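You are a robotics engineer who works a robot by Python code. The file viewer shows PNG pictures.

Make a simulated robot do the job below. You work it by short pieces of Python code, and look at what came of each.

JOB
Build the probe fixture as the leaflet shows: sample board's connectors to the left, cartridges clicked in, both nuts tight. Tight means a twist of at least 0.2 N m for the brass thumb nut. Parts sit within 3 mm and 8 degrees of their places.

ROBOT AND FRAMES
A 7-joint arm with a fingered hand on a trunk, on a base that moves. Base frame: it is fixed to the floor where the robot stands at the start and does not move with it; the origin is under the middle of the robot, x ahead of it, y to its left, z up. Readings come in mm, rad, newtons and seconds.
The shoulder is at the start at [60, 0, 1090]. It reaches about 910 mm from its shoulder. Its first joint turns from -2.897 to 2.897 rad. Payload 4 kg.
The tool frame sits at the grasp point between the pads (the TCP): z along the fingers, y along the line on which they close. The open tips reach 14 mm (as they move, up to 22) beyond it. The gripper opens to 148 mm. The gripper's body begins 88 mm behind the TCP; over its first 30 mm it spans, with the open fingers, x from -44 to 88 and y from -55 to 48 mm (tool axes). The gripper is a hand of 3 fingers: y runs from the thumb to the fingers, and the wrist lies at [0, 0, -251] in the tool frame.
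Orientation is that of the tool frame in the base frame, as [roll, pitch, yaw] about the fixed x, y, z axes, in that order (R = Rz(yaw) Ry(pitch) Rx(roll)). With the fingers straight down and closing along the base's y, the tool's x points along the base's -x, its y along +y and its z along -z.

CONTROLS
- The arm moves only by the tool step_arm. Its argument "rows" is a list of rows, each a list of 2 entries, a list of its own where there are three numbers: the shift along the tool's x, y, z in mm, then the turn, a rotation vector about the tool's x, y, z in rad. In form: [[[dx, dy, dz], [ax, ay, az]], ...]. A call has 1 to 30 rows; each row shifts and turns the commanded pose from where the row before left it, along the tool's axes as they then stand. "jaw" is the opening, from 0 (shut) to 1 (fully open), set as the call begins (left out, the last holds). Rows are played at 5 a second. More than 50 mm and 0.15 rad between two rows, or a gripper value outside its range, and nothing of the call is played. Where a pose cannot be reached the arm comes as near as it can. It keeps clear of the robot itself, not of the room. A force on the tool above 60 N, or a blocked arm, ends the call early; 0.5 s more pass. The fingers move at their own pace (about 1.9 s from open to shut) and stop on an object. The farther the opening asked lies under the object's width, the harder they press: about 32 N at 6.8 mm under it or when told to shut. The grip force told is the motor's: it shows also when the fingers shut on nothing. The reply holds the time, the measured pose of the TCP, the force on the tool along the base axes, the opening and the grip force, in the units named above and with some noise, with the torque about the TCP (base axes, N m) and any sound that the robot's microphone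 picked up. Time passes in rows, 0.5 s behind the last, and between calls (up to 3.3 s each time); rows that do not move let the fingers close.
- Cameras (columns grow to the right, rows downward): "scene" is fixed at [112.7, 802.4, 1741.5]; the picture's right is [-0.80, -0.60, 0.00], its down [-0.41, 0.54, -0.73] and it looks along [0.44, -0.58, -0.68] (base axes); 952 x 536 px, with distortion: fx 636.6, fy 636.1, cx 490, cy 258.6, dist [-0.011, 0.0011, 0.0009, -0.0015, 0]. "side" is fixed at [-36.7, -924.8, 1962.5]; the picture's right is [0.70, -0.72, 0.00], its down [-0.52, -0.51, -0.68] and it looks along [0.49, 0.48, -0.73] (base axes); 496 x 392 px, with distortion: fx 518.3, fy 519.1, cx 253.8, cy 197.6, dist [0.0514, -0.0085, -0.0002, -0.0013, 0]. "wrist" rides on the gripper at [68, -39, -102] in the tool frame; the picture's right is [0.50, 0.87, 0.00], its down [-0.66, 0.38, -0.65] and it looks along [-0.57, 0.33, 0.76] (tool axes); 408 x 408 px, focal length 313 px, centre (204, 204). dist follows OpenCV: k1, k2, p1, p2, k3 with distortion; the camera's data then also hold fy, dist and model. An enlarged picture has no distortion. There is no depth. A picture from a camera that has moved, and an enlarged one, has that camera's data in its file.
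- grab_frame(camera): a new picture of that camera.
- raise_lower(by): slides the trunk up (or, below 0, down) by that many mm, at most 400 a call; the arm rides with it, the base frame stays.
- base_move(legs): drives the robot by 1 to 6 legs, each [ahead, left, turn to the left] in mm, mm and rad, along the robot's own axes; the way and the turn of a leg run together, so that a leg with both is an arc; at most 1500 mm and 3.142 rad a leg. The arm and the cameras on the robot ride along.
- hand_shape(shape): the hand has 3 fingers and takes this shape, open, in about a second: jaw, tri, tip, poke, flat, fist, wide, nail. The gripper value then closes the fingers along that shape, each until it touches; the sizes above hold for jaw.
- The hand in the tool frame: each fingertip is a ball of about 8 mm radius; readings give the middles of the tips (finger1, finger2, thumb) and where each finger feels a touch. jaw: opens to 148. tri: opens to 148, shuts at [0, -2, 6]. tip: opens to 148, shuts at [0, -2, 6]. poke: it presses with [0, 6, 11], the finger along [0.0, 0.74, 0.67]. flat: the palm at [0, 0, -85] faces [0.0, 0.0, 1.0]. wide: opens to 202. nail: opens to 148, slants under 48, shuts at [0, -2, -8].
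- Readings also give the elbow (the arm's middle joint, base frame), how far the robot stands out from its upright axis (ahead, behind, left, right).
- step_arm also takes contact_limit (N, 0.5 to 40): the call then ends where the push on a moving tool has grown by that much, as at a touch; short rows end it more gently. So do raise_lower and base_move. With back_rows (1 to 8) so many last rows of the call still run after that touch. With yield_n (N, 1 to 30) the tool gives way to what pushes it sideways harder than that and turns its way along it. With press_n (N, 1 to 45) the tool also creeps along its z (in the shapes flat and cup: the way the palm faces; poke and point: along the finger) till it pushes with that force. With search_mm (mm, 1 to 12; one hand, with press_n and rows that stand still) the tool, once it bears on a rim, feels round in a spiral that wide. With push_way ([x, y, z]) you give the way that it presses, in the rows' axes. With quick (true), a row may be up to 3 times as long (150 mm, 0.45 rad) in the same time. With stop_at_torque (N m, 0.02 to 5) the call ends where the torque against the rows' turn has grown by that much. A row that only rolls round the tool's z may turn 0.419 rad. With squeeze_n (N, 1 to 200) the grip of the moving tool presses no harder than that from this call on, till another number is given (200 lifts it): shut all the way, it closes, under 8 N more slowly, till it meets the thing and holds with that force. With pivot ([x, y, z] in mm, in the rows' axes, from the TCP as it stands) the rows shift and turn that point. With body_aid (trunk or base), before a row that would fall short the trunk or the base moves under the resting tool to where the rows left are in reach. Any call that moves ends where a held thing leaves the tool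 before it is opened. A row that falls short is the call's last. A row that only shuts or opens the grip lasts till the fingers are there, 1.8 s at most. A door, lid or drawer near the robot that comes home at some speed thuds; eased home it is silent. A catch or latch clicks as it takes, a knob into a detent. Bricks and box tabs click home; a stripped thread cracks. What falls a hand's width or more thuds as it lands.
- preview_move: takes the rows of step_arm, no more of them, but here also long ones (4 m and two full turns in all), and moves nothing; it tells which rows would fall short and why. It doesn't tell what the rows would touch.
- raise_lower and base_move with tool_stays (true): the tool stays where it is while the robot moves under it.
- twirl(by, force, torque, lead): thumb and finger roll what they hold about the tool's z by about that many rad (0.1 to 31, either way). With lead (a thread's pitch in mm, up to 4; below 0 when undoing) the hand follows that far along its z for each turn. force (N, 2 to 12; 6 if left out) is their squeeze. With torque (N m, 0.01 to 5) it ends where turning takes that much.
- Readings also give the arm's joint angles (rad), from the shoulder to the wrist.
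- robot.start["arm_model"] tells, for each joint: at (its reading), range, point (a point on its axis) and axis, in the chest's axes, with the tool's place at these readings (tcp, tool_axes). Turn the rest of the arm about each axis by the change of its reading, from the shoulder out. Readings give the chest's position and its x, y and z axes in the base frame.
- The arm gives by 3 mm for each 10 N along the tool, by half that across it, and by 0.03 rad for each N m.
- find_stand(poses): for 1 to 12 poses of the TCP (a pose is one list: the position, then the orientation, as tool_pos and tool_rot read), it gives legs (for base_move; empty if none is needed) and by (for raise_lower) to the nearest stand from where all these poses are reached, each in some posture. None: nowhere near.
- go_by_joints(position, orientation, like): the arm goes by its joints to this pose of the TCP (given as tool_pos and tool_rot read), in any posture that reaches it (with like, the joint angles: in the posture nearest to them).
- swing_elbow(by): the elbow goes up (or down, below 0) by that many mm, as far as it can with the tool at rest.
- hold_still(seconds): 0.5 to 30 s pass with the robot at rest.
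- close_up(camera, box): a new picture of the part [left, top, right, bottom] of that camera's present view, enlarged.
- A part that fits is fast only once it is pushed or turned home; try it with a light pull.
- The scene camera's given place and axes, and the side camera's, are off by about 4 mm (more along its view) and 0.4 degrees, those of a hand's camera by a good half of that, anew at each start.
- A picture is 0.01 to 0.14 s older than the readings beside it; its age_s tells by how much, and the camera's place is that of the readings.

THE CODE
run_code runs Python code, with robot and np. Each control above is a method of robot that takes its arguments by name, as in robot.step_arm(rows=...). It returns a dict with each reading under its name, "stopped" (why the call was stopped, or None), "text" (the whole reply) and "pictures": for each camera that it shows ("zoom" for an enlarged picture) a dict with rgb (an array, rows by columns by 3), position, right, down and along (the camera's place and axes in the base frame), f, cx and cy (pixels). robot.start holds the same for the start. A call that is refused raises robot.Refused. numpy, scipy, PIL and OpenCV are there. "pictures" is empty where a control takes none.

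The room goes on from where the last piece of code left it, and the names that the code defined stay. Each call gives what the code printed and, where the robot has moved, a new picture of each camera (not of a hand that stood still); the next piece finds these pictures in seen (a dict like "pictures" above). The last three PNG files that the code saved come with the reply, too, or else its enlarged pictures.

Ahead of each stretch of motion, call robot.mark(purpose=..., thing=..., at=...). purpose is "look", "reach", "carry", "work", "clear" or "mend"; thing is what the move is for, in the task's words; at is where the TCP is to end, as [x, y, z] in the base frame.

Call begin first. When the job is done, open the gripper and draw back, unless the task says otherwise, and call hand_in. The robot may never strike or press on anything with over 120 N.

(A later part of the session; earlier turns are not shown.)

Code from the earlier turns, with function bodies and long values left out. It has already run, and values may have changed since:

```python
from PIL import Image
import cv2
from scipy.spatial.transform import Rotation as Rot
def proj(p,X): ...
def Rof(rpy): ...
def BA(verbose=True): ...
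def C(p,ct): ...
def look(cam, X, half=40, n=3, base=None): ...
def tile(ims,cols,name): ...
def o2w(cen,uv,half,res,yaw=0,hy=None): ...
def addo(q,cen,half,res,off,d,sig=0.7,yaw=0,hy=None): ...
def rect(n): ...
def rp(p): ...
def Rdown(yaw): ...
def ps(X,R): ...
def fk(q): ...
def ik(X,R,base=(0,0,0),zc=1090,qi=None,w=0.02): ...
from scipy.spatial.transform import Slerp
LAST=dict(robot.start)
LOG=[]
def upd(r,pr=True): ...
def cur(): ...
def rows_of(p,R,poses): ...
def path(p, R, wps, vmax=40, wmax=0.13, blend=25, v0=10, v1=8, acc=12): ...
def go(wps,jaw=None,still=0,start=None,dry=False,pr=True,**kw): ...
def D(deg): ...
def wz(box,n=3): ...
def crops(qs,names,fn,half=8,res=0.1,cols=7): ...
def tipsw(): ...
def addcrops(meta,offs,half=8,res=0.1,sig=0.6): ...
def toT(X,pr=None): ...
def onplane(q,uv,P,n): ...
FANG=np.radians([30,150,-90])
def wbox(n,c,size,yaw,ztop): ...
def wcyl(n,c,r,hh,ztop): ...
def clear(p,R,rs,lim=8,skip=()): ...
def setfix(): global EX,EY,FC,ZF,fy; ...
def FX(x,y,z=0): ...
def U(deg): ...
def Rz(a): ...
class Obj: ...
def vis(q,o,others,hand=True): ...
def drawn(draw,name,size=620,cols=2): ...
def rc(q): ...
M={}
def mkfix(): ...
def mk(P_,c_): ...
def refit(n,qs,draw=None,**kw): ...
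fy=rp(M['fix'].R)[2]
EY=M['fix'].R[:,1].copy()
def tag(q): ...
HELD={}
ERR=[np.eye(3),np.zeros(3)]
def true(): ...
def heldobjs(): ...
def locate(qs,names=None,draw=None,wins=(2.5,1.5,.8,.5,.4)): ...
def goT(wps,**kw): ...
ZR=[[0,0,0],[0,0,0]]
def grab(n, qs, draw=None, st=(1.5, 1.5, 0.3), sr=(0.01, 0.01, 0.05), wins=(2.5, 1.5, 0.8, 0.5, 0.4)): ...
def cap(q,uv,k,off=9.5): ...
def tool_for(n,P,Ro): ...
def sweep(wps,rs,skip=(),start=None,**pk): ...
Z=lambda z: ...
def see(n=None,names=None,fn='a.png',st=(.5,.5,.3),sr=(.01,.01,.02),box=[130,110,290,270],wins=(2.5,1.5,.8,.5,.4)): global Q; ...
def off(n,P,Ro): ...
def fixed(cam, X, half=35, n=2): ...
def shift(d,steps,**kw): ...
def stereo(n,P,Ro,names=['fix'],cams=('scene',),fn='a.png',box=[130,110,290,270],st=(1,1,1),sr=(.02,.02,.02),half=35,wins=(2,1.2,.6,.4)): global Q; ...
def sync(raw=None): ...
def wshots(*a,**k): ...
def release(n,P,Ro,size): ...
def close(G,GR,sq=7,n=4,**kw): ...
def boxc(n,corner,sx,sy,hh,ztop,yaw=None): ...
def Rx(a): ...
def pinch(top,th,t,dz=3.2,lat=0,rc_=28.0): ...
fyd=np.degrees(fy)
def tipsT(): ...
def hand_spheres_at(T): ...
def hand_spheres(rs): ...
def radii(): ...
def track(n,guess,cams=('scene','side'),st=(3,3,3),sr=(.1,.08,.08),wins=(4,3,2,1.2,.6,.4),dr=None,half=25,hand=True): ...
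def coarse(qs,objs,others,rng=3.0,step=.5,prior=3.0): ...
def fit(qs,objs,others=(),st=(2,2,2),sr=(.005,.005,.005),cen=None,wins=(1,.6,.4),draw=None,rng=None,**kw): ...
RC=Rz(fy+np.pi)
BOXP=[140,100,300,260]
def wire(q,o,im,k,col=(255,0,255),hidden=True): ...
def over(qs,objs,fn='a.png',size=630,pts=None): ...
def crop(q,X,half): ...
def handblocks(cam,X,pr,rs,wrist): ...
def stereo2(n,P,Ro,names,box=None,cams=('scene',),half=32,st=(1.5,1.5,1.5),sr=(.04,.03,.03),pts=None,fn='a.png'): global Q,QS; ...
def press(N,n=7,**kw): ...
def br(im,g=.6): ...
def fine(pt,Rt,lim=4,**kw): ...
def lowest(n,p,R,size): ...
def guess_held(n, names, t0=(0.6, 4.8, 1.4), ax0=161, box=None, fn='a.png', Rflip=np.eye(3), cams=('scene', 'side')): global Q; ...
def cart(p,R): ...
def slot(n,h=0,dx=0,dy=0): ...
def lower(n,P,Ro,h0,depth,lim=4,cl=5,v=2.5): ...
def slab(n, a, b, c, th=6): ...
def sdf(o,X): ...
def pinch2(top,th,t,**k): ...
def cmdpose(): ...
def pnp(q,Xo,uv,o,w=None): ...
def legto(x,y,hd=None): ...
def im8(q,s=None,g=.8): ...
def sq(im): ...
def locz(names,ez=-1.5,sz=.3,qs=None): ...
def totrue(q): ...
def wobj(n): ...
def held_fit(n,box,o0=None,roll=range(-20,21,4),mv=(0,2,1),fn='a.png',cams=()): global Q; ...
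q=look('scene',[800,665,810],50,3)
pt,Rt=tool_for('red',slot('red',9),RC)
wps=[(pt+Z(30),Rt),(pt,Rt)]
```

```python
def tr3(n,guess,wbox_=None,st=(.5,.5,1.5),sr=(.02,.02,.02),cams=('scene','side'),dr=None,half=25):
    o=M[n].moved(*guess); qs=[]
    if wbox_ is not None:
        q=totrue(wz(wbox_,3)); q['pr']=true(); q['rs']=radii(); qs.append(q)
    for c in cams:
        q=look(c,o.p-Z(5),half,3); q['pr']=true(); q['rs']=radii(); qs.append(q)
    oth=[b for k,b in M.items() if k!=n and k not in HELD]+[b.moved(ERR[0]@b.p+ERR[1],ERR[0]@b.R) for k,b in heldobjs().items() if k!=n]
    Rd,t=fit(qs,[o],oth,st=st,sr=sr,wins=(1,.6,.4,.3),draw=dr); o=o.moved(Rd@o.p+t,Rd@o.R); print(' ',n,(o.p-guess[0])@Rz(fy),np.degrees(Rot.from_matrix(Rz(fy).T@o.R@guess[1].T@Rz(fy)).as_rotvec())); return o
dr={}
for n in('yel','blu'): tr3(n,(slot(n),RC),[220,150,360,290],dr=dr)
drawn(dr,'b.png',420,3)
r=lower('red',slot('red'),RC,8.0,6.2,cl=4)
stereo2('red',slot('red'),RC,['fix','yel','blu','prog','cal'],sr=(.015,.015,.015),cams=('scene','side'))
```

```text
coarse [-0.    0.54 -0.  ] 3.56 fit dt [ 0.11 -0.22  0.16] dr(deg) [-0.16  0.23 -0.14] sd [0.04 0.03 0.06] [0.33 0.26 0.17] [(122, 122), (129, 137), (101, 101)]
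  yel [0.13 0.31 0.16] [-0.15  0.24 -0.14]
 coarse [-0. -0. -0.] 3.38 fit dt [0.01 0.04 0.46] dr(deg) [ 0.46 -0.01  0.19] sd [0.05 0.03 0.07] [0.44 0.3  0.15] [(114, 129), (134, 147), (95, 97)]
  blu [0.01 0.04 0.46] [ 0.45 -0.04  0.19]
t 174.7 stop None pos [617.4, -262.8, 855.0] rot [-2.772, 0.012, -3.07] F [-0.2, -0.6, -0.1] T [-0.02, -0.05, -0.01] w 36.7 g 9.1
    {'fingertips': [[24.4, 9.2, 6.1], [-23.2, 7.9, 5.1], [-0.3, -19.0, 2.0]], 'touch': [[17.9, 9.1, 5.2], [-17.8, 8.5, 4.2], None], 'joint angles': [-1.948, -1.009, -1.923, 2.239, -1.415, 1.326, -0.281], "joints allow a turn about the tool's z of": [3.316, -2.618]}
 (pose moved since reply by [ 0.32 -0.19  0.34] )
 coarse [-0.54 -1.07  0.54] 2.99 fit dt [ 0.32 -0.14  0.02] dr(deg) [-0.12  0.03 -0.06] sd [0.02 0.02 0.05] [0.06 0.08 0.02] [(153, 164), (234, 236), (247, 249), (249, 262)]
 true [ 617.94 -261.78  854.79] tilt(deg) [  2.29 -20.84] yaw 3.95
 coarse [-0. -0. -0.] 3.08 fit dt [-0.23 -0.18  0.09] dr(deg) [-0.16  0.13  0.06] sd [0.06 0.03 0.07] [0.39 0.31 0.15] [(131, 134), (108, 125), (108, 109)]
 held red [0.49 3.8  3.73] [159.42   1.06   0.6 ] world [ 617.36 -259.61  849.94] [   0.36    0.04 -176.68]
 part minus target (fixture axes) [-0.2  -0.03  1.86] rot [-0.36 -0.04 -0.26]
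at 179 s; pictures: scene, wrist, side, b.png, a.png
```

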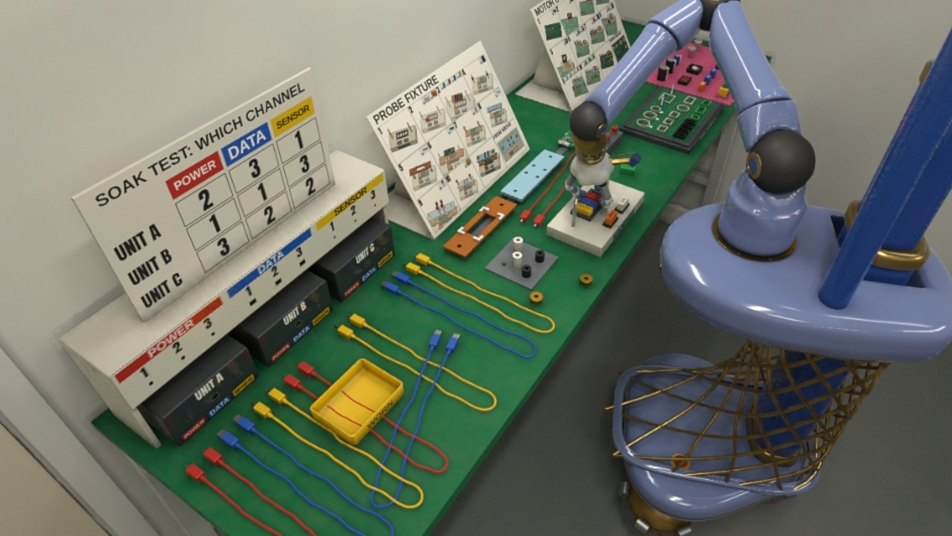

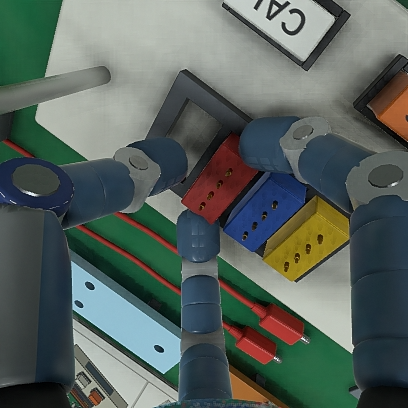

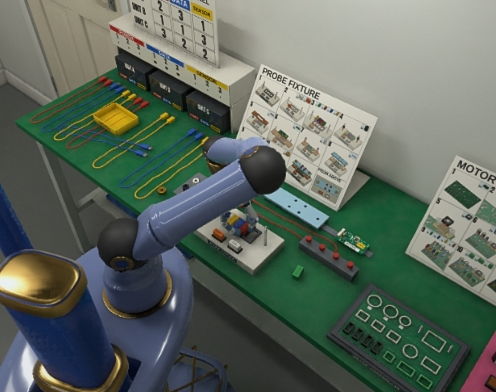

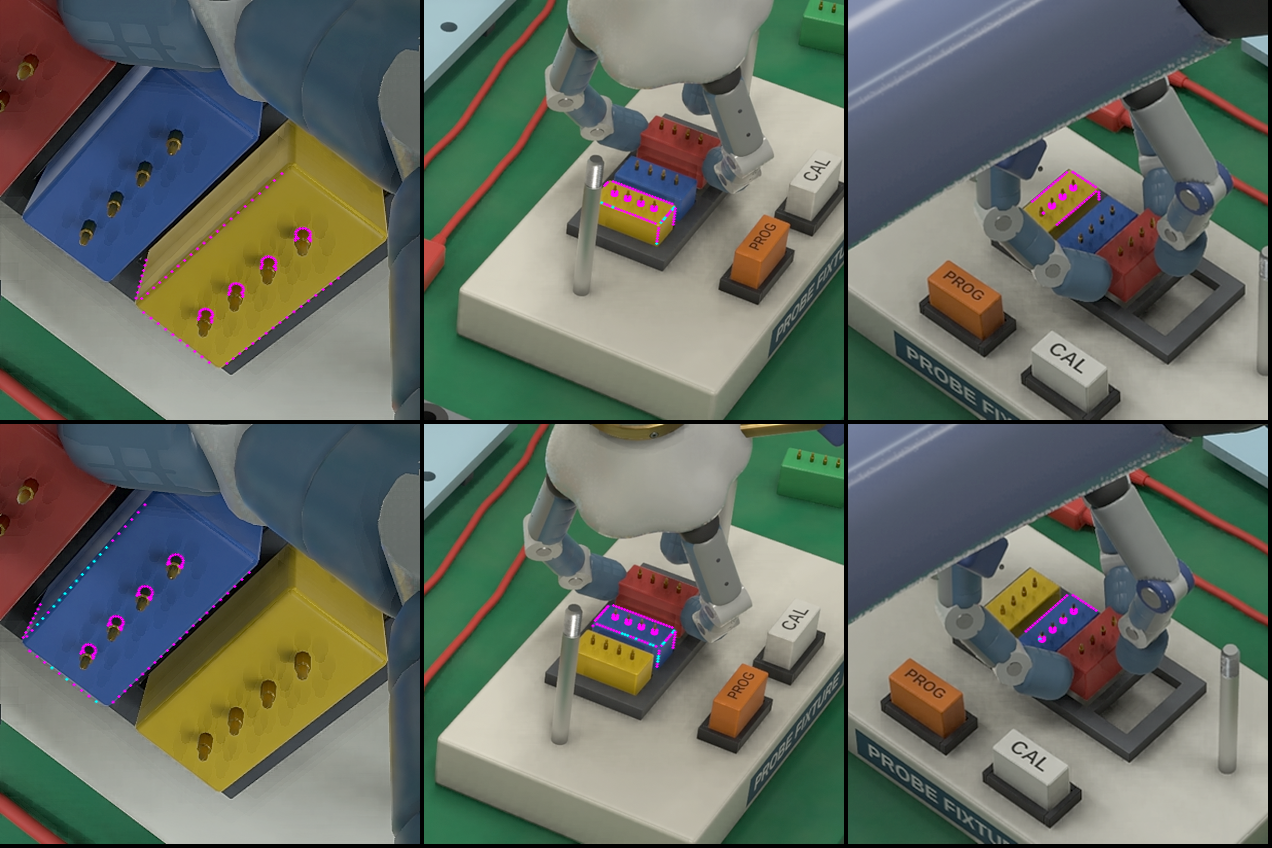

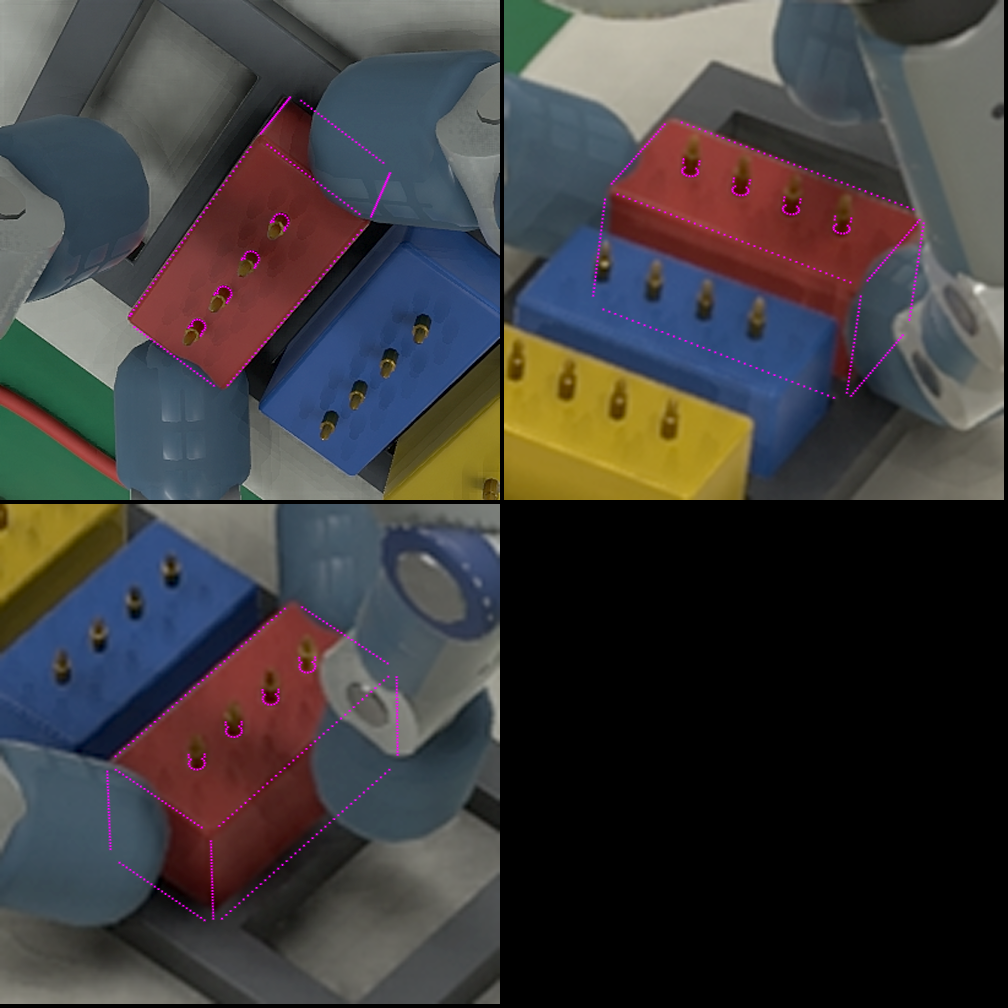

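```python
p,R=true(); robot.mark(purpose='clear',thing='red pin block',at=[float(v) for v in p+R@[0,-7,0]+Z(2)])
r=upd(robot.step_arm(rows=[[[0,-2.2,-.2],[0,0,0]],[[0,-2.5,-.5],[0,0,0]],[[0,-2.3,-1.3],[0,0,0]]],jaw=0.335))
release('red',slot('red'),RC,[36,18,19])
Q=wshots(([0,0,204,204],[204,0,408,204],[0,204,204,408],[204,204,408,408],BOXP)); locate(Q,['fix','yel','blu','prog','cal'],wins=(1,.6,.4))
dr={}; o=tr3('red',(slot('red'),RC),BOXP,dr=dr); drawn(dr,'b.png',420,3)
for tl in (24,28,32,36):
    for kk in (0,1):
        g,gr=pinch(slot('grn',2),fyd,tl,dz=2.2); g=g+gr@[0,5,0]; gr=gr@Rz(kk*2*np.pi/3)
        print(tl,kk,clear(g,gr,[20,20,20],12,skip=('grn',)),clear(g-5*EY+Z(3),gr,[32,32,32],12,skip=('grn',)))
```

```text
t 180.3 stop None pos [618.9, -268.9, 858.5] rot [-2.773, 0.012, -3.07] F [-0.1, 0.5, -0.3] T [0.02, 0.0, 0.02] w 51.3 g 0.1
    {'fingertips': [[29.0, 16.6, 6.0], [-29.1, 17.1, 6.0], [0.0, -32.6, 6.9]], 'joint angles': [-1.925, -0.998, -1.913, 2.241, -1.41, 1.325, -0.302], "joints allow a turn about the tool's z of": [3.491, -2.618]}
 (pose moved since reply by [-0.37 -0.33  1.08] )
 coarse [-0.   -1.61  0.54] 3.46 fit dt [-0.14  0.08  0.25] dr(deg) [-0.06 -0.04 -0.09] sd [0.02 0.03 0.05] [0.06 0.06 0.02] [(195, 196), (239, 245), (242, 242), (309, 311)]
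 true [ 618.67 -267.7   858.79] tilt(deg) [  2.16 -20.87] yaw 3.94
 coarse [ 0.54 -0.   -0.  ] 3.33 fit dt [-0.2   0.06  0.44] dr(deg) [-0.76  0.67  0.4 ] sd [0.05 0.03 0.07] [0.17 0.27 0.13] [(166, 167), (127, 142), (144, 146)]
  red [0.34 0.04 0.44] [-0.72  0.71  0.4 ]
24 0 {'base': (10.3, 'f1'), 'frame': (4.3, 'f1'), 'postR': (1.7, 'th'), 'red': (1.1, 'f2')} {'base': (10.8, 'f1'), 'frame': (4.9, 'f2'), 'postR': (-6.4, 'th'), 'cal': (11.0, 'f1'), 'red': (7.5, 'f2')}
24 1 {'base': (10.3, 'f1'), 'frame': (4.3, 'f1'), 'postL': (-1.7, 'cam'), 'postR': (2.0, 'f2'), 'red': (1.1, 'f1')} {'base': (10.8, 'f1'), 'frame': (4.9, 'f1'), 'postL': (1.7, 'cam'), 'postR': (-10.1, 'f2'), 'red': (7.1, 'th')}
28 0 {'base': (10.2, 'f1'), 'frame': (4.2, 'f1'), 'postR': (6.4, 'th'), 'red': (0.7, 'f2')} {'base': (10.4, 'f1'), 'frame': (4.5, 'f2'), 'postR': (-2.7, 'th'), 'cal': (10.6, 'f1'), 'red': (7.5, 'f2')}
28 1 {'base': (10.2, 'f1'), 'frame': (4.2, 'f1'), 'postL': (-10.0, 'cam'), 'postR': (4.6, 'f2'), 'red': (0.7, 'f1')} {'base': (10.4, 'f1'), 'frame': (4.5, 'f1'), 'postL': (-7.0, 'cam'), 'postR': (-7.6, 'f2'), 'red': (6.9, 'th')}
32 0 {'base': (10.2, 'f1'), 'frame': (4.2, 'f1'), 'postR': (11.0, 'th'), 'red': (0.4, 'f2')} {'base': (10.0, 'f1'), 'frame': (4.1, 'f2'), 'postR': (-1.3, 'th'), 'cal': (10.2, 'f1'), 'red': (7.5, 'f2')}
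32 1 {'base': (10.2, 'f1'), 'frame': (4.2, 'f1'), 'postL': (-14.6, 'cam'), 'postR': (7.0, 'f2'), 'red': (0.4, 'f1')} {'base': (10.0, 'f1'), 'frame': (4.1, 'f1'), 'postL': (-15.6, 'cam'), 'postR': (-4.9, 'f2'), 'red': (6.6, 'th')}
36 0 {'base': (10.1, 'f1'), 'frame': (4.1, 'f1'), 'red': (0.1, 'f2')} {'base': (9.6, 'f1'), 'frame': (3.7, 'f2'), 'postR': (0.3, 'th'), 'cal': (9.7, 'f1'), 'red': (7.4, 'f2')}
36 1 {'base': (10.1, 'f1'), 'frame': (4.1, 'f1'), 'postL': (-10.9, 'cam'), 'postR': (9.5, 'f2'), 'red': (-0.2, 'th')} {'base': (9.6, 'f1'), 'frame': (3.7, 'f1'), 'postL': (-15.9, 'cam'), 'postR': (-1.9, 'f2'), 'red': (6.4, 'th')}
at 180 s; pictures: scene, wrist, side, b.png
```

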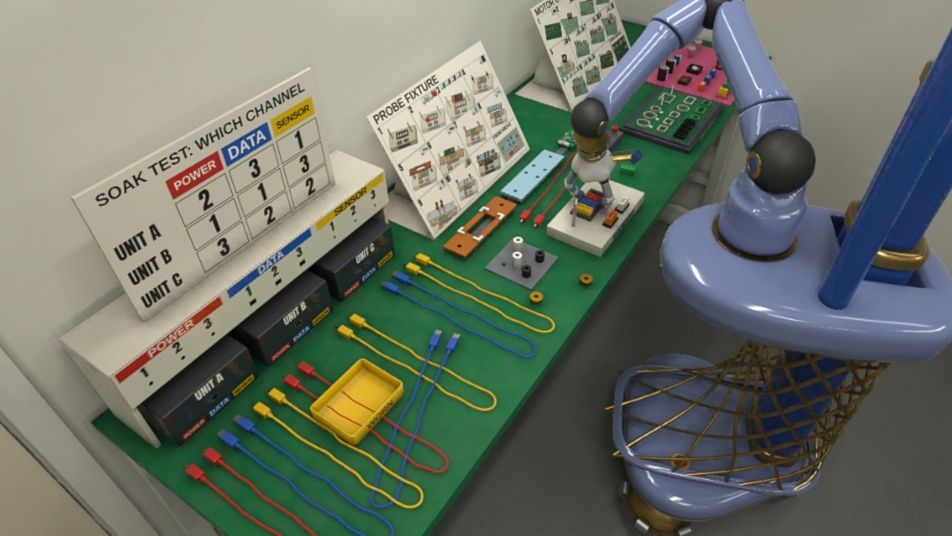

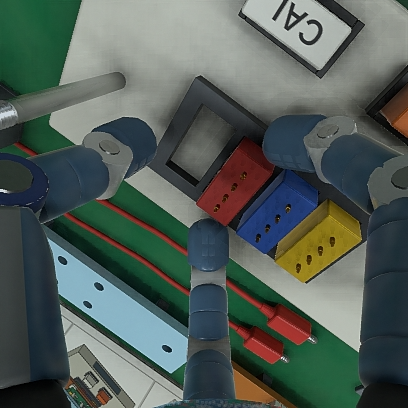

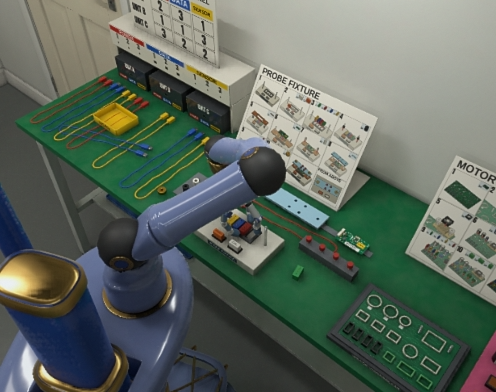

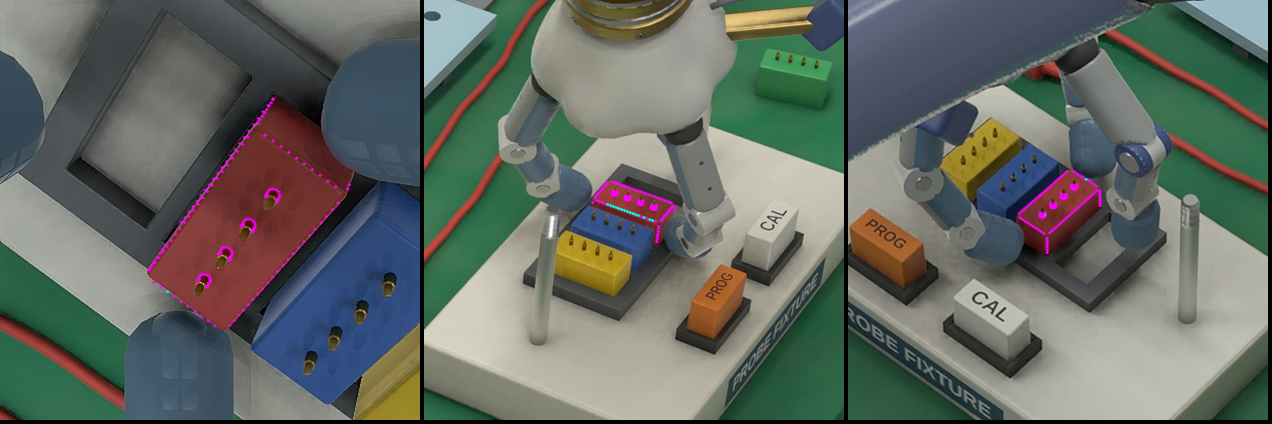

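```python
for l in LOG:
    if l.get('time',0)<106: print(l.get('time'),np.round(l['tool_pos'],0),l['wrist_force'],l.get('mean force'),l.get('grip_force'),l.get('heard'),(l['stopped'] or '')[:40],l.get('the tool went since the first touch',''))
```

```text
2.7 [ 536. -607. 1091.] [-0.1, 0.0, 0.3] None 0.1 None  
5.1 [ 626. -400.  935.] [-0.6, 0.6, -0.3] None 0.0 None  
5.6 [ 626. -400.  935.] [0.2, 0.3, -0.2] [-0.14, 0.0, 0.3] 0.0 None  
7.4 [ 630. -411.  851.] [0.5, -0.2, -0.3] None 0.0 None  
8.9 [ 629. -409.  820.] [-0.1, 0.2, -0.6] None 0.0 None  
9.5 [ 629. -409.  820.] [0.1, -0.6, 0.0] [-0.25, 0.14, -0.19] 0.1 None  
10.3 [ 626. -408.  825.] [0.0, -0.3, 0.8] None 0.0 None  
11.6 [ 626. -408.  825.] [-0.3, -0.2, 0.2] [-0.34, 0.06, 0.12] 5.7 None  
14.5 [ 552. -231.  864.] [0.3, -0.8, 0.3] None 14.2 None  
16.0 [ 551. -231.  856.] [1.2, -1.3, -0.7] None 14.1 None stopped in row 5: the force on the tool  
16.7 [ 550. -229.  859.] [1.4, -5.9, 0.8] None 13.9 None  
19.7 [ 552. -234.  852.] [0.5, -1.2, 3.7] [1.31, -5.16, 7.25] 13.8 snap stopped in row 5: it sank and bears agai [0.6, -3.8, -6.3]
21.2 [ 551. -232.  852.] [2.1, -4.5, 10.5] [1.17, -4.66, 10.99] 13.9 None  
22.3 [ 551. -231.  851.] [2.9, -3.4, 1.4] [1.67, -3.78, 1.93] 13.5 None  
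23.2 [ 550. -232.  853.] [3.2, -4.7, -1.5] [3.36, -5.17, -1.83] 14.4 None  
24.3 [ 549. -231.  852.] [0.7, -0.4, 0.0] [0.87, -1.45, 0.85] 0.0 None  
27.2 [ 565. -458.  823.] [0.1, 0.5, -0.1] None 0.0 None  
28.4 [ 564. -459.  824.] [0.4, -0.3, 0.1] [0.17, -0.48, 0.21] 6.4 None  
31.0 [ 554. -292.  862.] [-0.7, 0.0, 0.6] None 14.1 None  
31.7 [ 556. -290.  859.] [0.4, -2.2, 0.7] None 13.8 None  
33.4 [ 556. -291.  852.] [0.2, -5.6, 10.2] [0.41, -4.11, 7.06] 13.9 None  
35.1 [ 554. -292.  851.] [-1.7, -1.9, 10.9] [-0.99, -3.07, 12.87] 24.1 snap  
36.4 [ 555. -292.  850.] [-0.3, -0.5, -4.6] [-0.23, -0.54, -4.17] 24.5 None  
38.4 [ 556. -292.  852.] [0.1, 0.4, 0.1] [-0.39, -0.07, 0.28] 0.3 None  
39.3 [ 554. -291.  855.] [-0.4, 0.0, -0.6] None 0.0 None  
41.2 [ 555. -291.  855.] [0.0, -1.1, 0.0] [0.59, -0.57, 0.28] 21.1 None  
42.7 [ 554. -291.  852.] [1.6, -3.4, 17.3] [1.13, -3.85, 12.95] 23.7 None  
43.3 [ 554. -292.  853.] [1.2, -2.0, 1.2] None 23.8 None  
45.1 [ 555. -291.  853.] [0.6, -0.3, 0.4] [-0.01, 0.0, 0.51] 0.0 None  
48.2 [ 573. -573.  828.] [0.5, 0.7, 0.6] None 0.0 None  
49.7 [ 575. -572.  830.] [0.2, -0.6, 1.6] [0.08, -0.11, -0.45] 0.1 None  
51.4 [ 575. -572.  830.] [0.2, 0.0, -0.8] [-0.04, 0.04, -0.11] 23.9 None  
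54.9 [ 614. -216.  864.] [-0.2, -0.2, -0.1] None 23.9 None  
57.0 [ 614. -219.  853.] [0.3, -1.5, 1.3] None 23.5 None stopped in row 7: the force on the tool  
58.6 [ 615. -218.  851.] [0.5, -0.3, 15.1] [1.15, -0.27, 11.76] 23.5 None  
60.0 [ 612. -217.  851.] [2.2, 0.0, 24.5] [1.43, 0.79, 22.13] 23.7 None  
61.4 [ 612. -216.  851.] [1.5, 1.3, 32.7] [1.5, 1.22, 30.82] 24.0 None  
62.7 [ 614. -218.  850.] [0.5, 1.4, 3.1] None 24.5 None  
63.9 [ 615. -218.  854.] [0.7, 0.2, 0.2] [0.28, 0.25, -0.14] 24.0 None  
68.1 [ 618. -253.  852.] [0.5, 0.8, 0.7] None 23.7 None  
71.3 [ 561. -483.  828.] [-0.5, 0.4, -0.1] None 24.2 None  
73.1 [ 560. -482.  822.] [-0.4, 0.1, 2.1] None 23.9 None stopped in row 5: the force on the tool  
74.9 [ 559. -483.  828.] [-1.0, 0.0, -0.1] None 0.1 None  
75.8 [ 560. -494.  827.] [-0.4, 0.3, 0.2] None 0.1 None  
77.6 [ 560. -494.  827.] [-0.4, 0.2, 0.4] [-0.22, 0.0, 0.04] 23.9 None  
79.5 [ 560. -495.  946.] [-1.2, 0.8, -0.8] None 23.8 None  
81.1 [ 578. -334.  946.] [0.1, -0.7, 0.2] None 23.7 None  
83.3 [ 615. -216.  860.] [0.0, 0.1, 0.0] None 24.0 None  
84.6 [ 615. -216.  851.] [-0.4, 0.4, 1.9] None 23.7 None  
86.2 [ 615. -214.  848.] [-0.2, 2.6, 24.6] [-0.93, 2.25, 20.25] 24.1 None  
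87.9 [ 615. -214.  846.] [-1.6, 2.7, 43.2] [-0.63, 2.03, 38.47] 23.8 None  
89.2 [ 616. -215.  850.] [-1.0, 0.3, 4.7] None 23.8 None  
90.3 [ 616. -216.  850.] [-1.3, 0.9, -0.3] [-0.33, 0.75, 0.07] 24.0 None  
91.5 [ 614. -218.  852.] [-0.7, 2.4, 1.5] None 12.0 None stopped in row 2: the held thing left th 
98.7 [ 616. -226.  858.] [0.7, -0.7, 4.5] None 0.0 None  
99.6 [ 615. -226.  877.] [0.4, -0.2, 0.1] None 0.1 None  
101.3 [ 614. -222.  870.] [0.3, -0.5, 0.1] None 0.0 None  
102.5 [ 615. -221.  868.] [0.1, -0.7, 0.5] None 0.1 None stopped in row 3: the force on the tool  
104.4 [ 614. -222.  864.] [0.2, 0.7, 26.6] [0.34, 1.08, 20.69] 0.1 None
at 180 s; pictures: none, as the robot has not moved
```

```python
def showhand(qs,fn='a.png',size=630,S=None):
    p,R=true(); s=hand_spheres(tipsT()) if S is None else S; ims=[]
    for q in qs:
        k=size/q['rgb'].shape[0]; im=im8(q,size).copy()
        for X,rr in zip(p+s[:,:3]@R.T,s[:,3]):
            u=proj(q,X)[0]*k; cv2.circle(im,(int(u[0]),int(u[1])),int(rr*q['f']/((X-q['position'])@q['along'])*k),(255,0,255),1,cv2.LINE_AA)
        ims.append(sq(im))
    tile(ims,2,fn)
p,R=true(); HQ=[look(c,p+R@[0,0,-35],62,3) for c in('scene','side')]; showhand(HQ)
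```

```text
at 180 s; pictures: a.png
```

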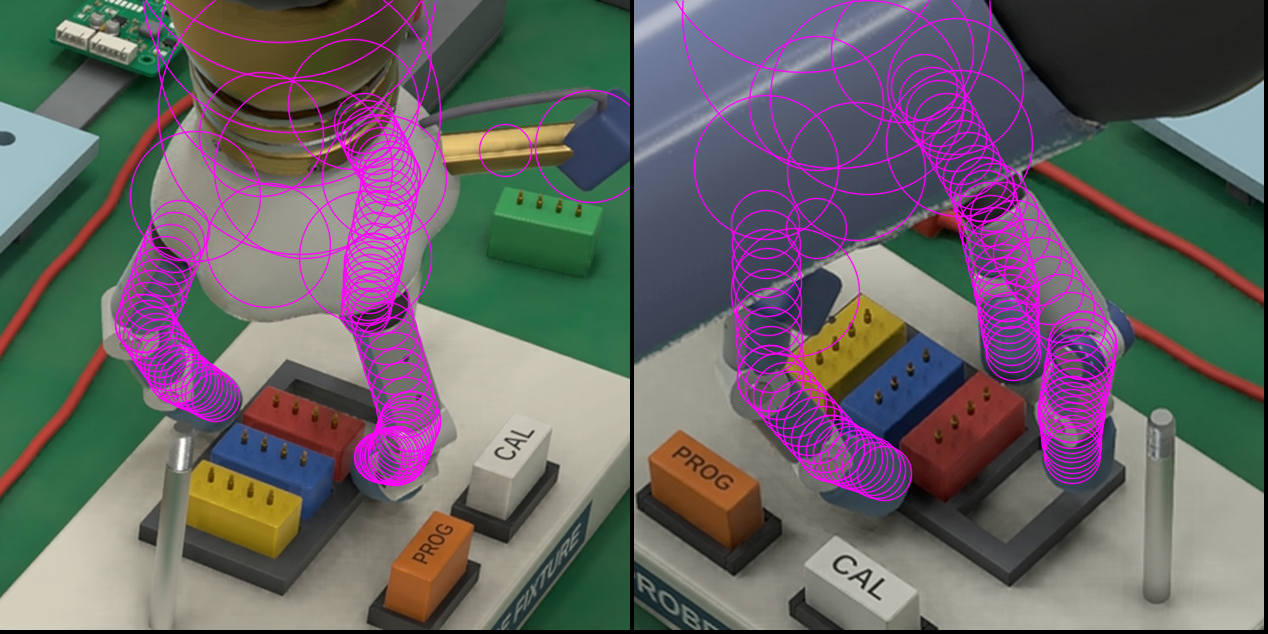

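```python
def _hs(rs):
    rs=np.broadcast_to(rs,3); out=[]
    for k,(a,r) in enumerate(zip(FANG,rs)):
        I=lambda v: np.interp(r,[8,15,22,82],v)
        if k<2: J=np.array([[39,-87],[I([44,49,53,71]),I([-38,-38,-38.5,-45])],[I([26.5,32.5,38,82]),I([-4.5,-5.4,-6.5,-14])],[r,5.7]])
        else: J=np.array([[39,-87],[I([46.5,50.5,54.5,71]),I([-38,-38,-39.5,-45])],[I([22,28,33,82]),I([-10,-10.7,-11.5,-14])],[r,5.5]])
        d=J[3]-J[2]; d/=np.linalg.norm(d); nb=np.array([d[1],-d[0]]); E=J[3]+2.8*nb-2.0*d
        for A,B,r0,r1 in[(J[0],J[1],9.5,11.5),(J[1],J[2],10,10),(J[2]+1.5*nb,E,10,10.2)]:
            for t in np.linspace(0,1,9):
                q=A*(1-t)+B*t; out.append((q[0]*np.cos(a),q[0]*np.sin(a),q[1],r0*(1-t)+r1*t,k))
        out.append((r*np.cos(a),r*np.sin(a),J[3][1],7.5,k))
    for z,r in [(-112,44),(-140,42),(-170,40),(-200,42),(-230,45),(-251,48)]: out.append((0,0,z,r if z<-120 else 27,3))
    for a in FANG: out.append((33*np.cos(a),33*np.sin(a),-104,20,3))
    for a in FANG+np.pi/3: out.append((24*np.cos(a),24*np.sin(a),-104,19,3))
    out.append((74,-42.5,-110,17,4)); out.append((52,-30,-112,8,4))
    return np.array(out)
s=hand_spheres(tipsT()); showhand(HQ,S=s[s[:,4]<3][::2])
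Th=np.array([[24.4,9.2,6.1],[-23.2,7.9,5.1],[-0.3,-19.0,2.0]])
for tl in (32,36,40,44):
    g,gr=pinch(slot('grn',2.5),fyd,tl,dz=2.2,lat=0); g=g+gr@[0,5,0]
    print(tl,clear(g,gr,Th,12,skip=('grn',)),clear(g+gr@[0,-5,-1.5],gr,[31,31,31],12,skip=('grn',)),clear(g+gr@[0,-5,-1.5]+Z(25),gr,[31,31,31],12,skip=('grn',)))
    g,gr=pinch(M['grn'].p,17.15,tl,dz=2.2); print('    pick',clear(g,gr,[32.5]*3,15,skip=('grn',)))
```

```text
32 {'base': (7.0, 'f1'), 'frame': (1.1, 'f1'), 'postR': (10.2, 'th'), 'cal': (9.1, 'f1'), 'red': (5.1, 'f2')} {'base': (8.1, 'f1'), 'frame': (2.6, 'f2'), 'postR': (-3.8, 'th'), 'cal': (7.8, 'f1'), 'red': (5.9, 'f2')} {'postR': (-3.8, 'th')}
    pick {'table': (2.9, 'f1')}
36 {'base': (6.9, 'f1'), 'frame': (1.0, 'f1'), 'cal': (8.6, 'f1'), 'red': (5.1, 'f2')} {'base': (7.9, 'f1'), 'frame': (2.4, 'f2'), 'postR': (-1.8, 'th'), 'cal': (7.6, 'f1'), 'red': (5.9, 'f2')} {'postR': (-1.8, 'th')}
    pick {'table': (2.7, 'f1')}
40 {'base': (6.9, 'f1'), 'frame': (1.0, 'f1'), 'prog': (11.9, 'f1'), 'cal': (8.1, 'f1'), 'red': (5.0, 'f2')} {'base': (7.7, 'f1'), 'frame': (2.2, 'f2'), 'postR': (0.4, 'th'), 'cal': (7.5, 'f1'), 'red': (5.9, 'f2')} {'postR': (0.4, 'th')}
    pick {'table': (2.5, 'f1'), 'postR': (8.4, 'palm')}
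44 {'base': (6.8, 'f1'), 'frame': (0.9, 'f1'), 'sock2': (11.7, 'f1'), 'postL': (11.3, 'palm'), 'prog': (8.9, 'f1'), 'cal': (7.6, 'f1'), 'red': (5.0, 'f2')} {'base': (7.5, 'f1'), 'frame': (2.0, 'f2'), 'sock2': (11.9, 'f1'), 'postR': (2.8, 'th'), 'prog': (11.6, 'f1'), 'cal': (7.2, 'f1'), 'red': (6.0, 'f2')} {'postR': (2.9, 'th')}
    pick {'table': (2.3, 'f1'), 'postR': (0.8, 'palm')}
at 180 s; pictures: a.png
```

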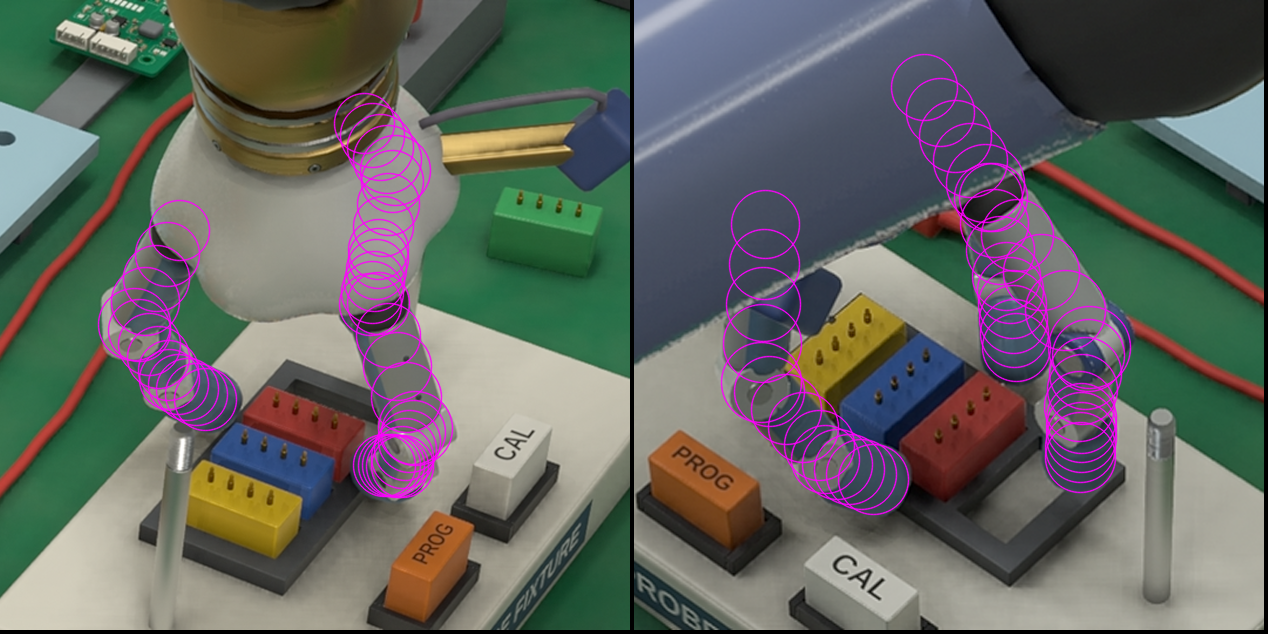

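```python
o=track('grn',(M['grn'].p,M['grn'].R),st=(1.5,1.5,.3),sr=(.005,.005,.03),wins=(1.2,.6,.4))
M['grn']=M['grn'].moved([o.p[0],o.p[1],818.2],Rz(rp(o.R)[2])); thg=np.degrees(rp(o.R)[2])+180; print(thg)
G,GR=pinch(M['grn'].p,thg,37,dz=2.0,lat=1.5)
p,R=true(); Rm=Slerp([0,1],Rot.from_matrix([R,GR]))
wps=[(p+Z(85),R),(np.array([626,-470,948.]),Rm(.8).as_matrix()),(G+[0,-8,50],GR),(G+Z(18),GR)]
print(sweep(wps+[(G,GR)],tipsT(),skip=('grn',),blend=35)); rows=goT(wps,dry=True,v0=5,acc=10,v1=3,blend=35,still=1)
```

```text
coarse [ 2.14  0.54 -0.  ] 2.93 fit dt [-0.07 -0.    0.29] dr(deg) [-0.37 -0.12 -1.49] sd [0.06 0.06 0.08] [0.25 0.23 0.27] [(173, 180), (189, 194)]
 track grn [ 625.94 -450.24  818.27] [   0.39    0.01 -164.34]
15.660083128194401
{'frame': (7.5, 'f1'), 'prog': (11.5, 'f1'), 'blu': (5.7, 'f1'), 'red': (3.7, 'f1'), 'table': (2.3, 'f2'), 'postR': (11.8, 'palm')}
15 every row is in reach
fingertips at the last pose, as now bent (base frame): [[597.0, -455.0, 832.0], [652.0, -439.0, 832.0], [635.0, -486.0, 862.0]]
at 180 s; pictures: scene, wrist, side, 1347_zoom.png, 1348_zoom.png, 1349_zoom.png
```

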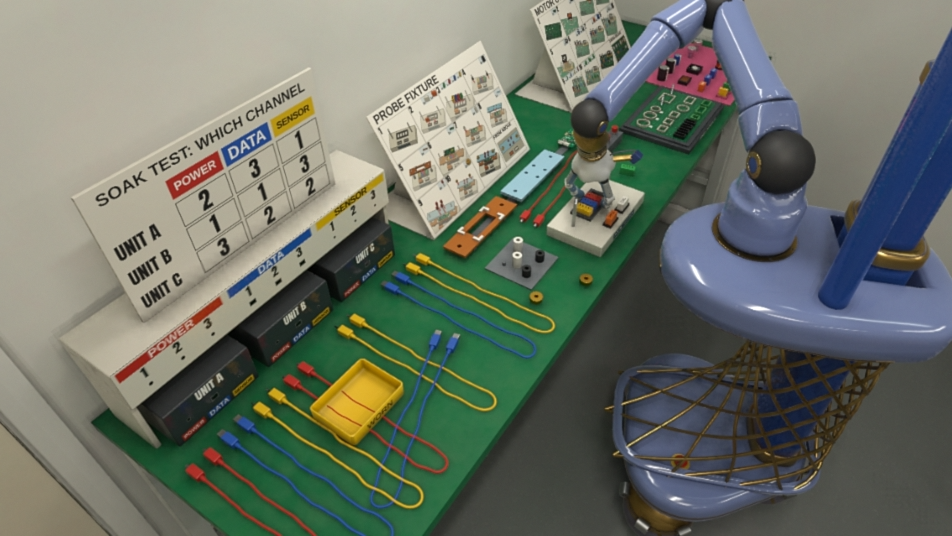

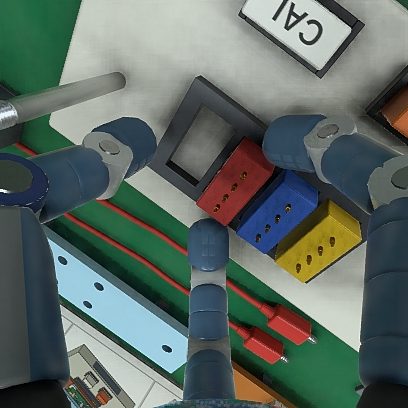

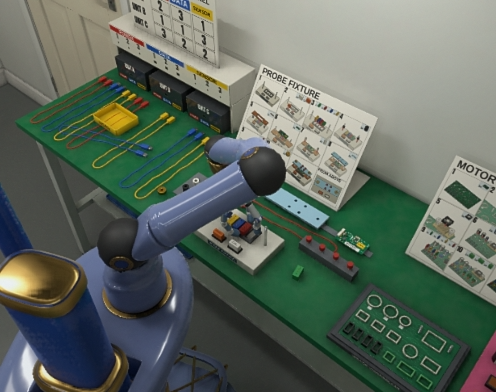

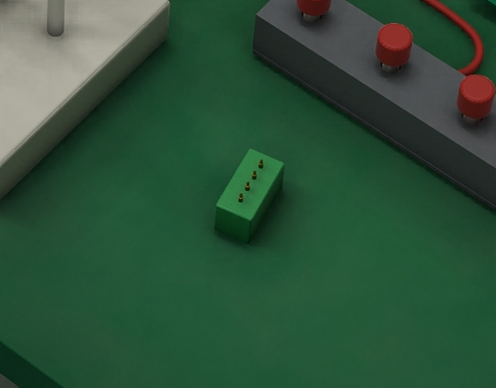

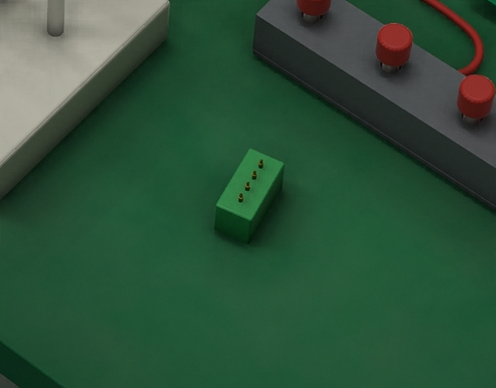

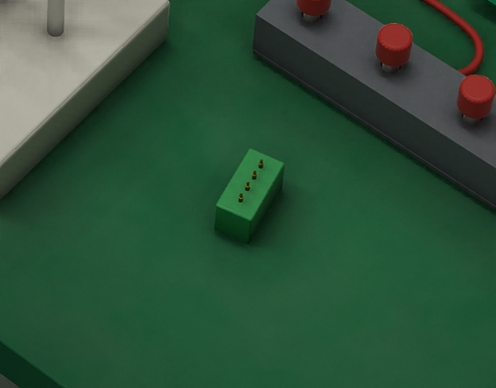

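```python
robot.mark(purpose='reach',thing='green pin block',at=[float(v) for v in G])
r=goT(wps,v0=5,acc=10,v1=3,blend=35,still=1)
see(None,['grn','fix','base'],box=BOXP,wins=(1.5,1,.6,.4))
p,R=true(); print(((p+tipsT()@R.T)-M['grn'].p)@M['grn'].R, G-p, p-cur()[0])
```

```text
t 183.4 stop None pos [626.5, -456.7, 847.5] rot [-2.496, 0.001, -2.867] F [0.2, -1.1, 0.2] T [0.03, 0.0, -0.01] w 51.5 g 0.0
    {'fingertips': [[29.0, 16.6, 6.0], [-28.3, 17.2, 5.3], [0.0, -32.6, 6.9]], 'joint angles': [-1.583, -1.025, -2.056, 2.325, -1.899, 1.367, -0.604], "joints allow a turn about the tool's z of": [3.665, -2.443]}
 (pose moved since reply by [1.21 1.27 0.91] )
 coarse [-0.   -0.    1.07] 3.31 fit dt [-0.18 -0.08  0.9 ] dr(deg) [ 0.    0.3  -0.23] sd [0.21 0.1  0.37] [0.16 0.2  0.12] [(121, 122), (20, 20), (148, 148)]
 true [ 627.9  -455.35  846.43] tilt(deg) [  9.99 -35.34] yaw 15.73
[[ 28.44  -3.95  13.19]
 [-28.85  -5.27  13.85]
 [ -0.62  35.6   42.42]] [ -0.24  -1.03 -17.42] [ 0.19  0.08 -1.97]
at 183 s; pictures: scene, wrist, side, a.png
```

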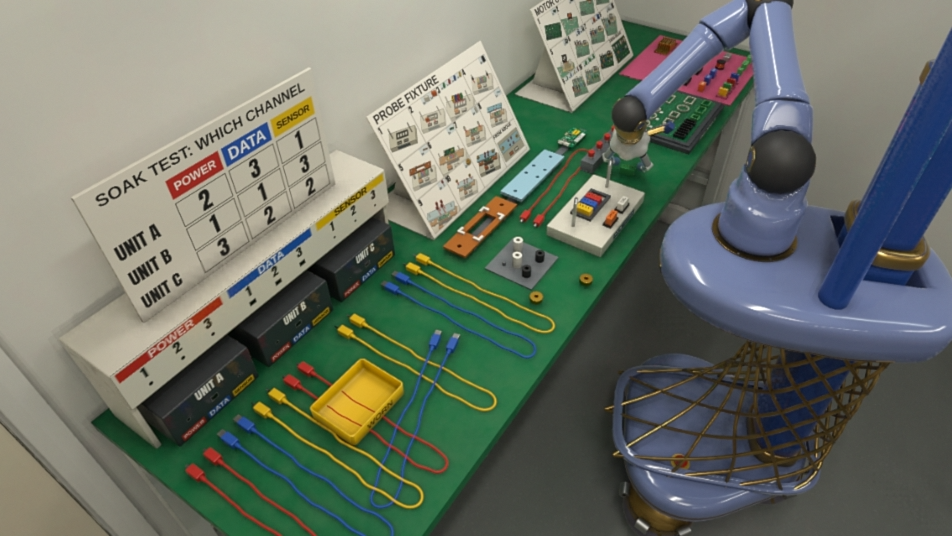

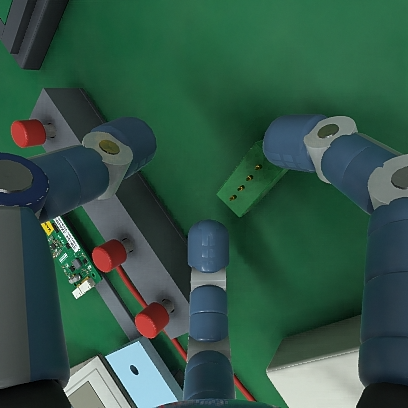

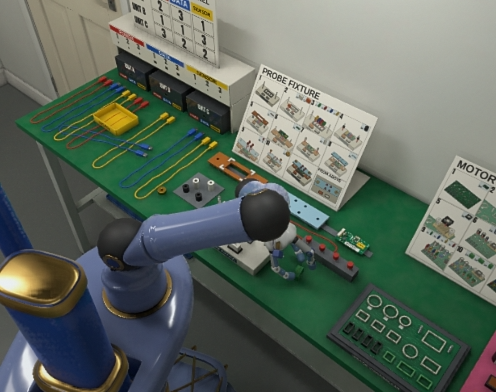

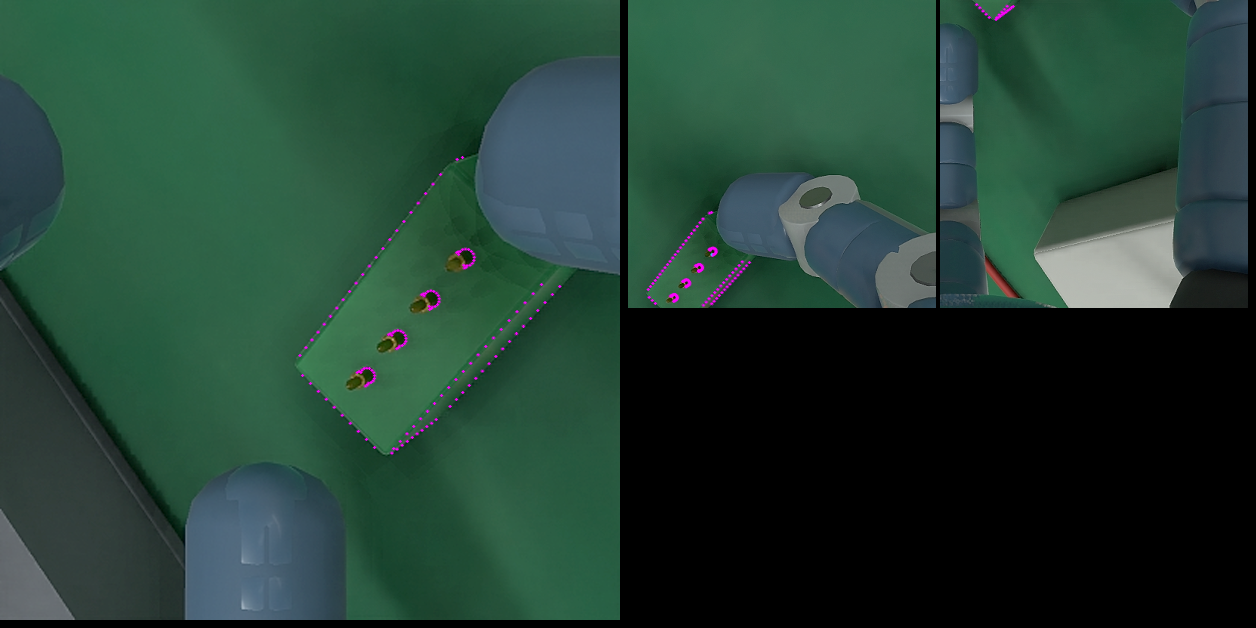

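```python
d0=np.array([0,0,0.]); locz(['grn'],-1.2,.25)
r=goT([(G+Z(9),GR),(G,GR)],vmax=6,v0=5,v1=2,acc=2,blend=4,still=1,contact_limit=4)
Q=wshots((BOXP,)); d0=-(true()[0]-cur()[0]); ez=-d0[2]; d0[2]=0; locz(['grn'],ez,.25)
p,R=true(); print(((p+tipsT()@R.T)-M['grn'].p)@M['grn'].R, G-p)
assert np.linalg.norm(G-p)<3
r=upd(robot.step_arm(rows=rows_of(p,R,[(G,GR)])+[ZR]*3,jaw=0.17,squeeze_n=8))
held_fit('grn',BOXP,mv=(0,3,2),cams=('side',))
```

```text
fit dt [ 0.02 -0.11  0.17] dr(deg) [ 0.05  0.07 -0.15] sd [0.13 0.06 0.2 ] [0.1  0.11 0.12] [(120, 121), (21, 21), (148, 148)]
 true [ 627.69 -455.32  847.03] -reading [-0.02  0.11 -1.37]
t 184.9 stop None pos [626.6, -456.5, 830.0] rot [-2.504, -0.001, -2.877] F [-0.5, -0.3, -0.1] T [0.03, 0.0, -0.02] w 51.5 g 0.0
    {'fingertips': [[29.0, 16.6, 6.0], [-28.3, 17.2, 5.3], [0.0, -32.6, 6.9]], 'joint angles': [-1.6, -1.066, -2.098, 2.307, -1.936, 1.365, -0.583], "joints allow a turn about the tool's z of": [3.665, -2.443]}
 (pose moved since reply by [-0.14 -2.78  0.56] )
 fit dt [-0.79 -1.72 -0.04] dr(deg) [ 0.    0.05 -0.34] sd [0.13 0.04 0.2 ] [0.1  0.11 0.11] [(178, 181)]
 true [ 627.24 -457.47  829.23] -reading [ 0.78  1.81 -1.33]
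[[ 29.68  -2.45  -3.71]
 [-27.63  -3.28  -3.48]
 [  0.74  37.59  24.96]] [ 0.42  1.1  -0.21]
t 186.1 stop None pos [627.4, -457.4, 829.8] rot [-2.491, -0.005, -2.878] F [0.1, 0.2, 0.0] T [-0.01, 0.02, 0.01] w 38.5 g 8.2
    {'mean force': [-0.24, -0.06, -0.42], 'fingertips': [[22.9, 9.9, 4.6], [-25.0, 11.7, 5.7], [0.3, -20.1, 2.7]], 'touch': [[17.6, 10.2, 4.1], [-19.1, 11.3, 4.2], None], 'joint angles': [-1.618, -1.07, -2.105, 2.306, -1.937, 1.379, -0.574], "joints allow a turn about the tool's z of": [3.665, -2.443]}
 (pose moved since reply by [-0.4   0.54 -0.63] )
[(2.94, 0), (2.91, 4), (2.87, 8), (2.8, 12)]
 coarse [-0.29  0.29  0.57] 2.91 fit dt [-0.25  0.04  0.68] dr(deg) [-1.27  1.23  0.49] sd [0.1  0.03 0.15] [0.2  0.35 0.14] [(144, 156), (136, 144)]
 held grn [-1.39  7.39  4.28] [143.71   0.7   -1.28] world [ 628.21 -451.5   819.95] [   0.89   -1.53 -163.86]
 coarse [-0. -0. -0.] 3.17 fit dt [-0.03 -0.    0.07] dr(deg) [-0.11  0.25  0.03] sd [0.1  0.03 0.15] [0.21 0.36 0.15] [(143, 154), (140, 145)]
 held grn [-1.36  7.36  4.23] [143.75   0.9   -1.47] world [ 628.17 -451.5   820.02] [   0.94   -1.8  -163.83]
[[ 24.18  -2.1   -2.48]
 [-23.76  -2.36  -3.09]
 [  2.39  21.22  17.41]]
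at 189 s; pictures: scene, wrist, side, a.png
```

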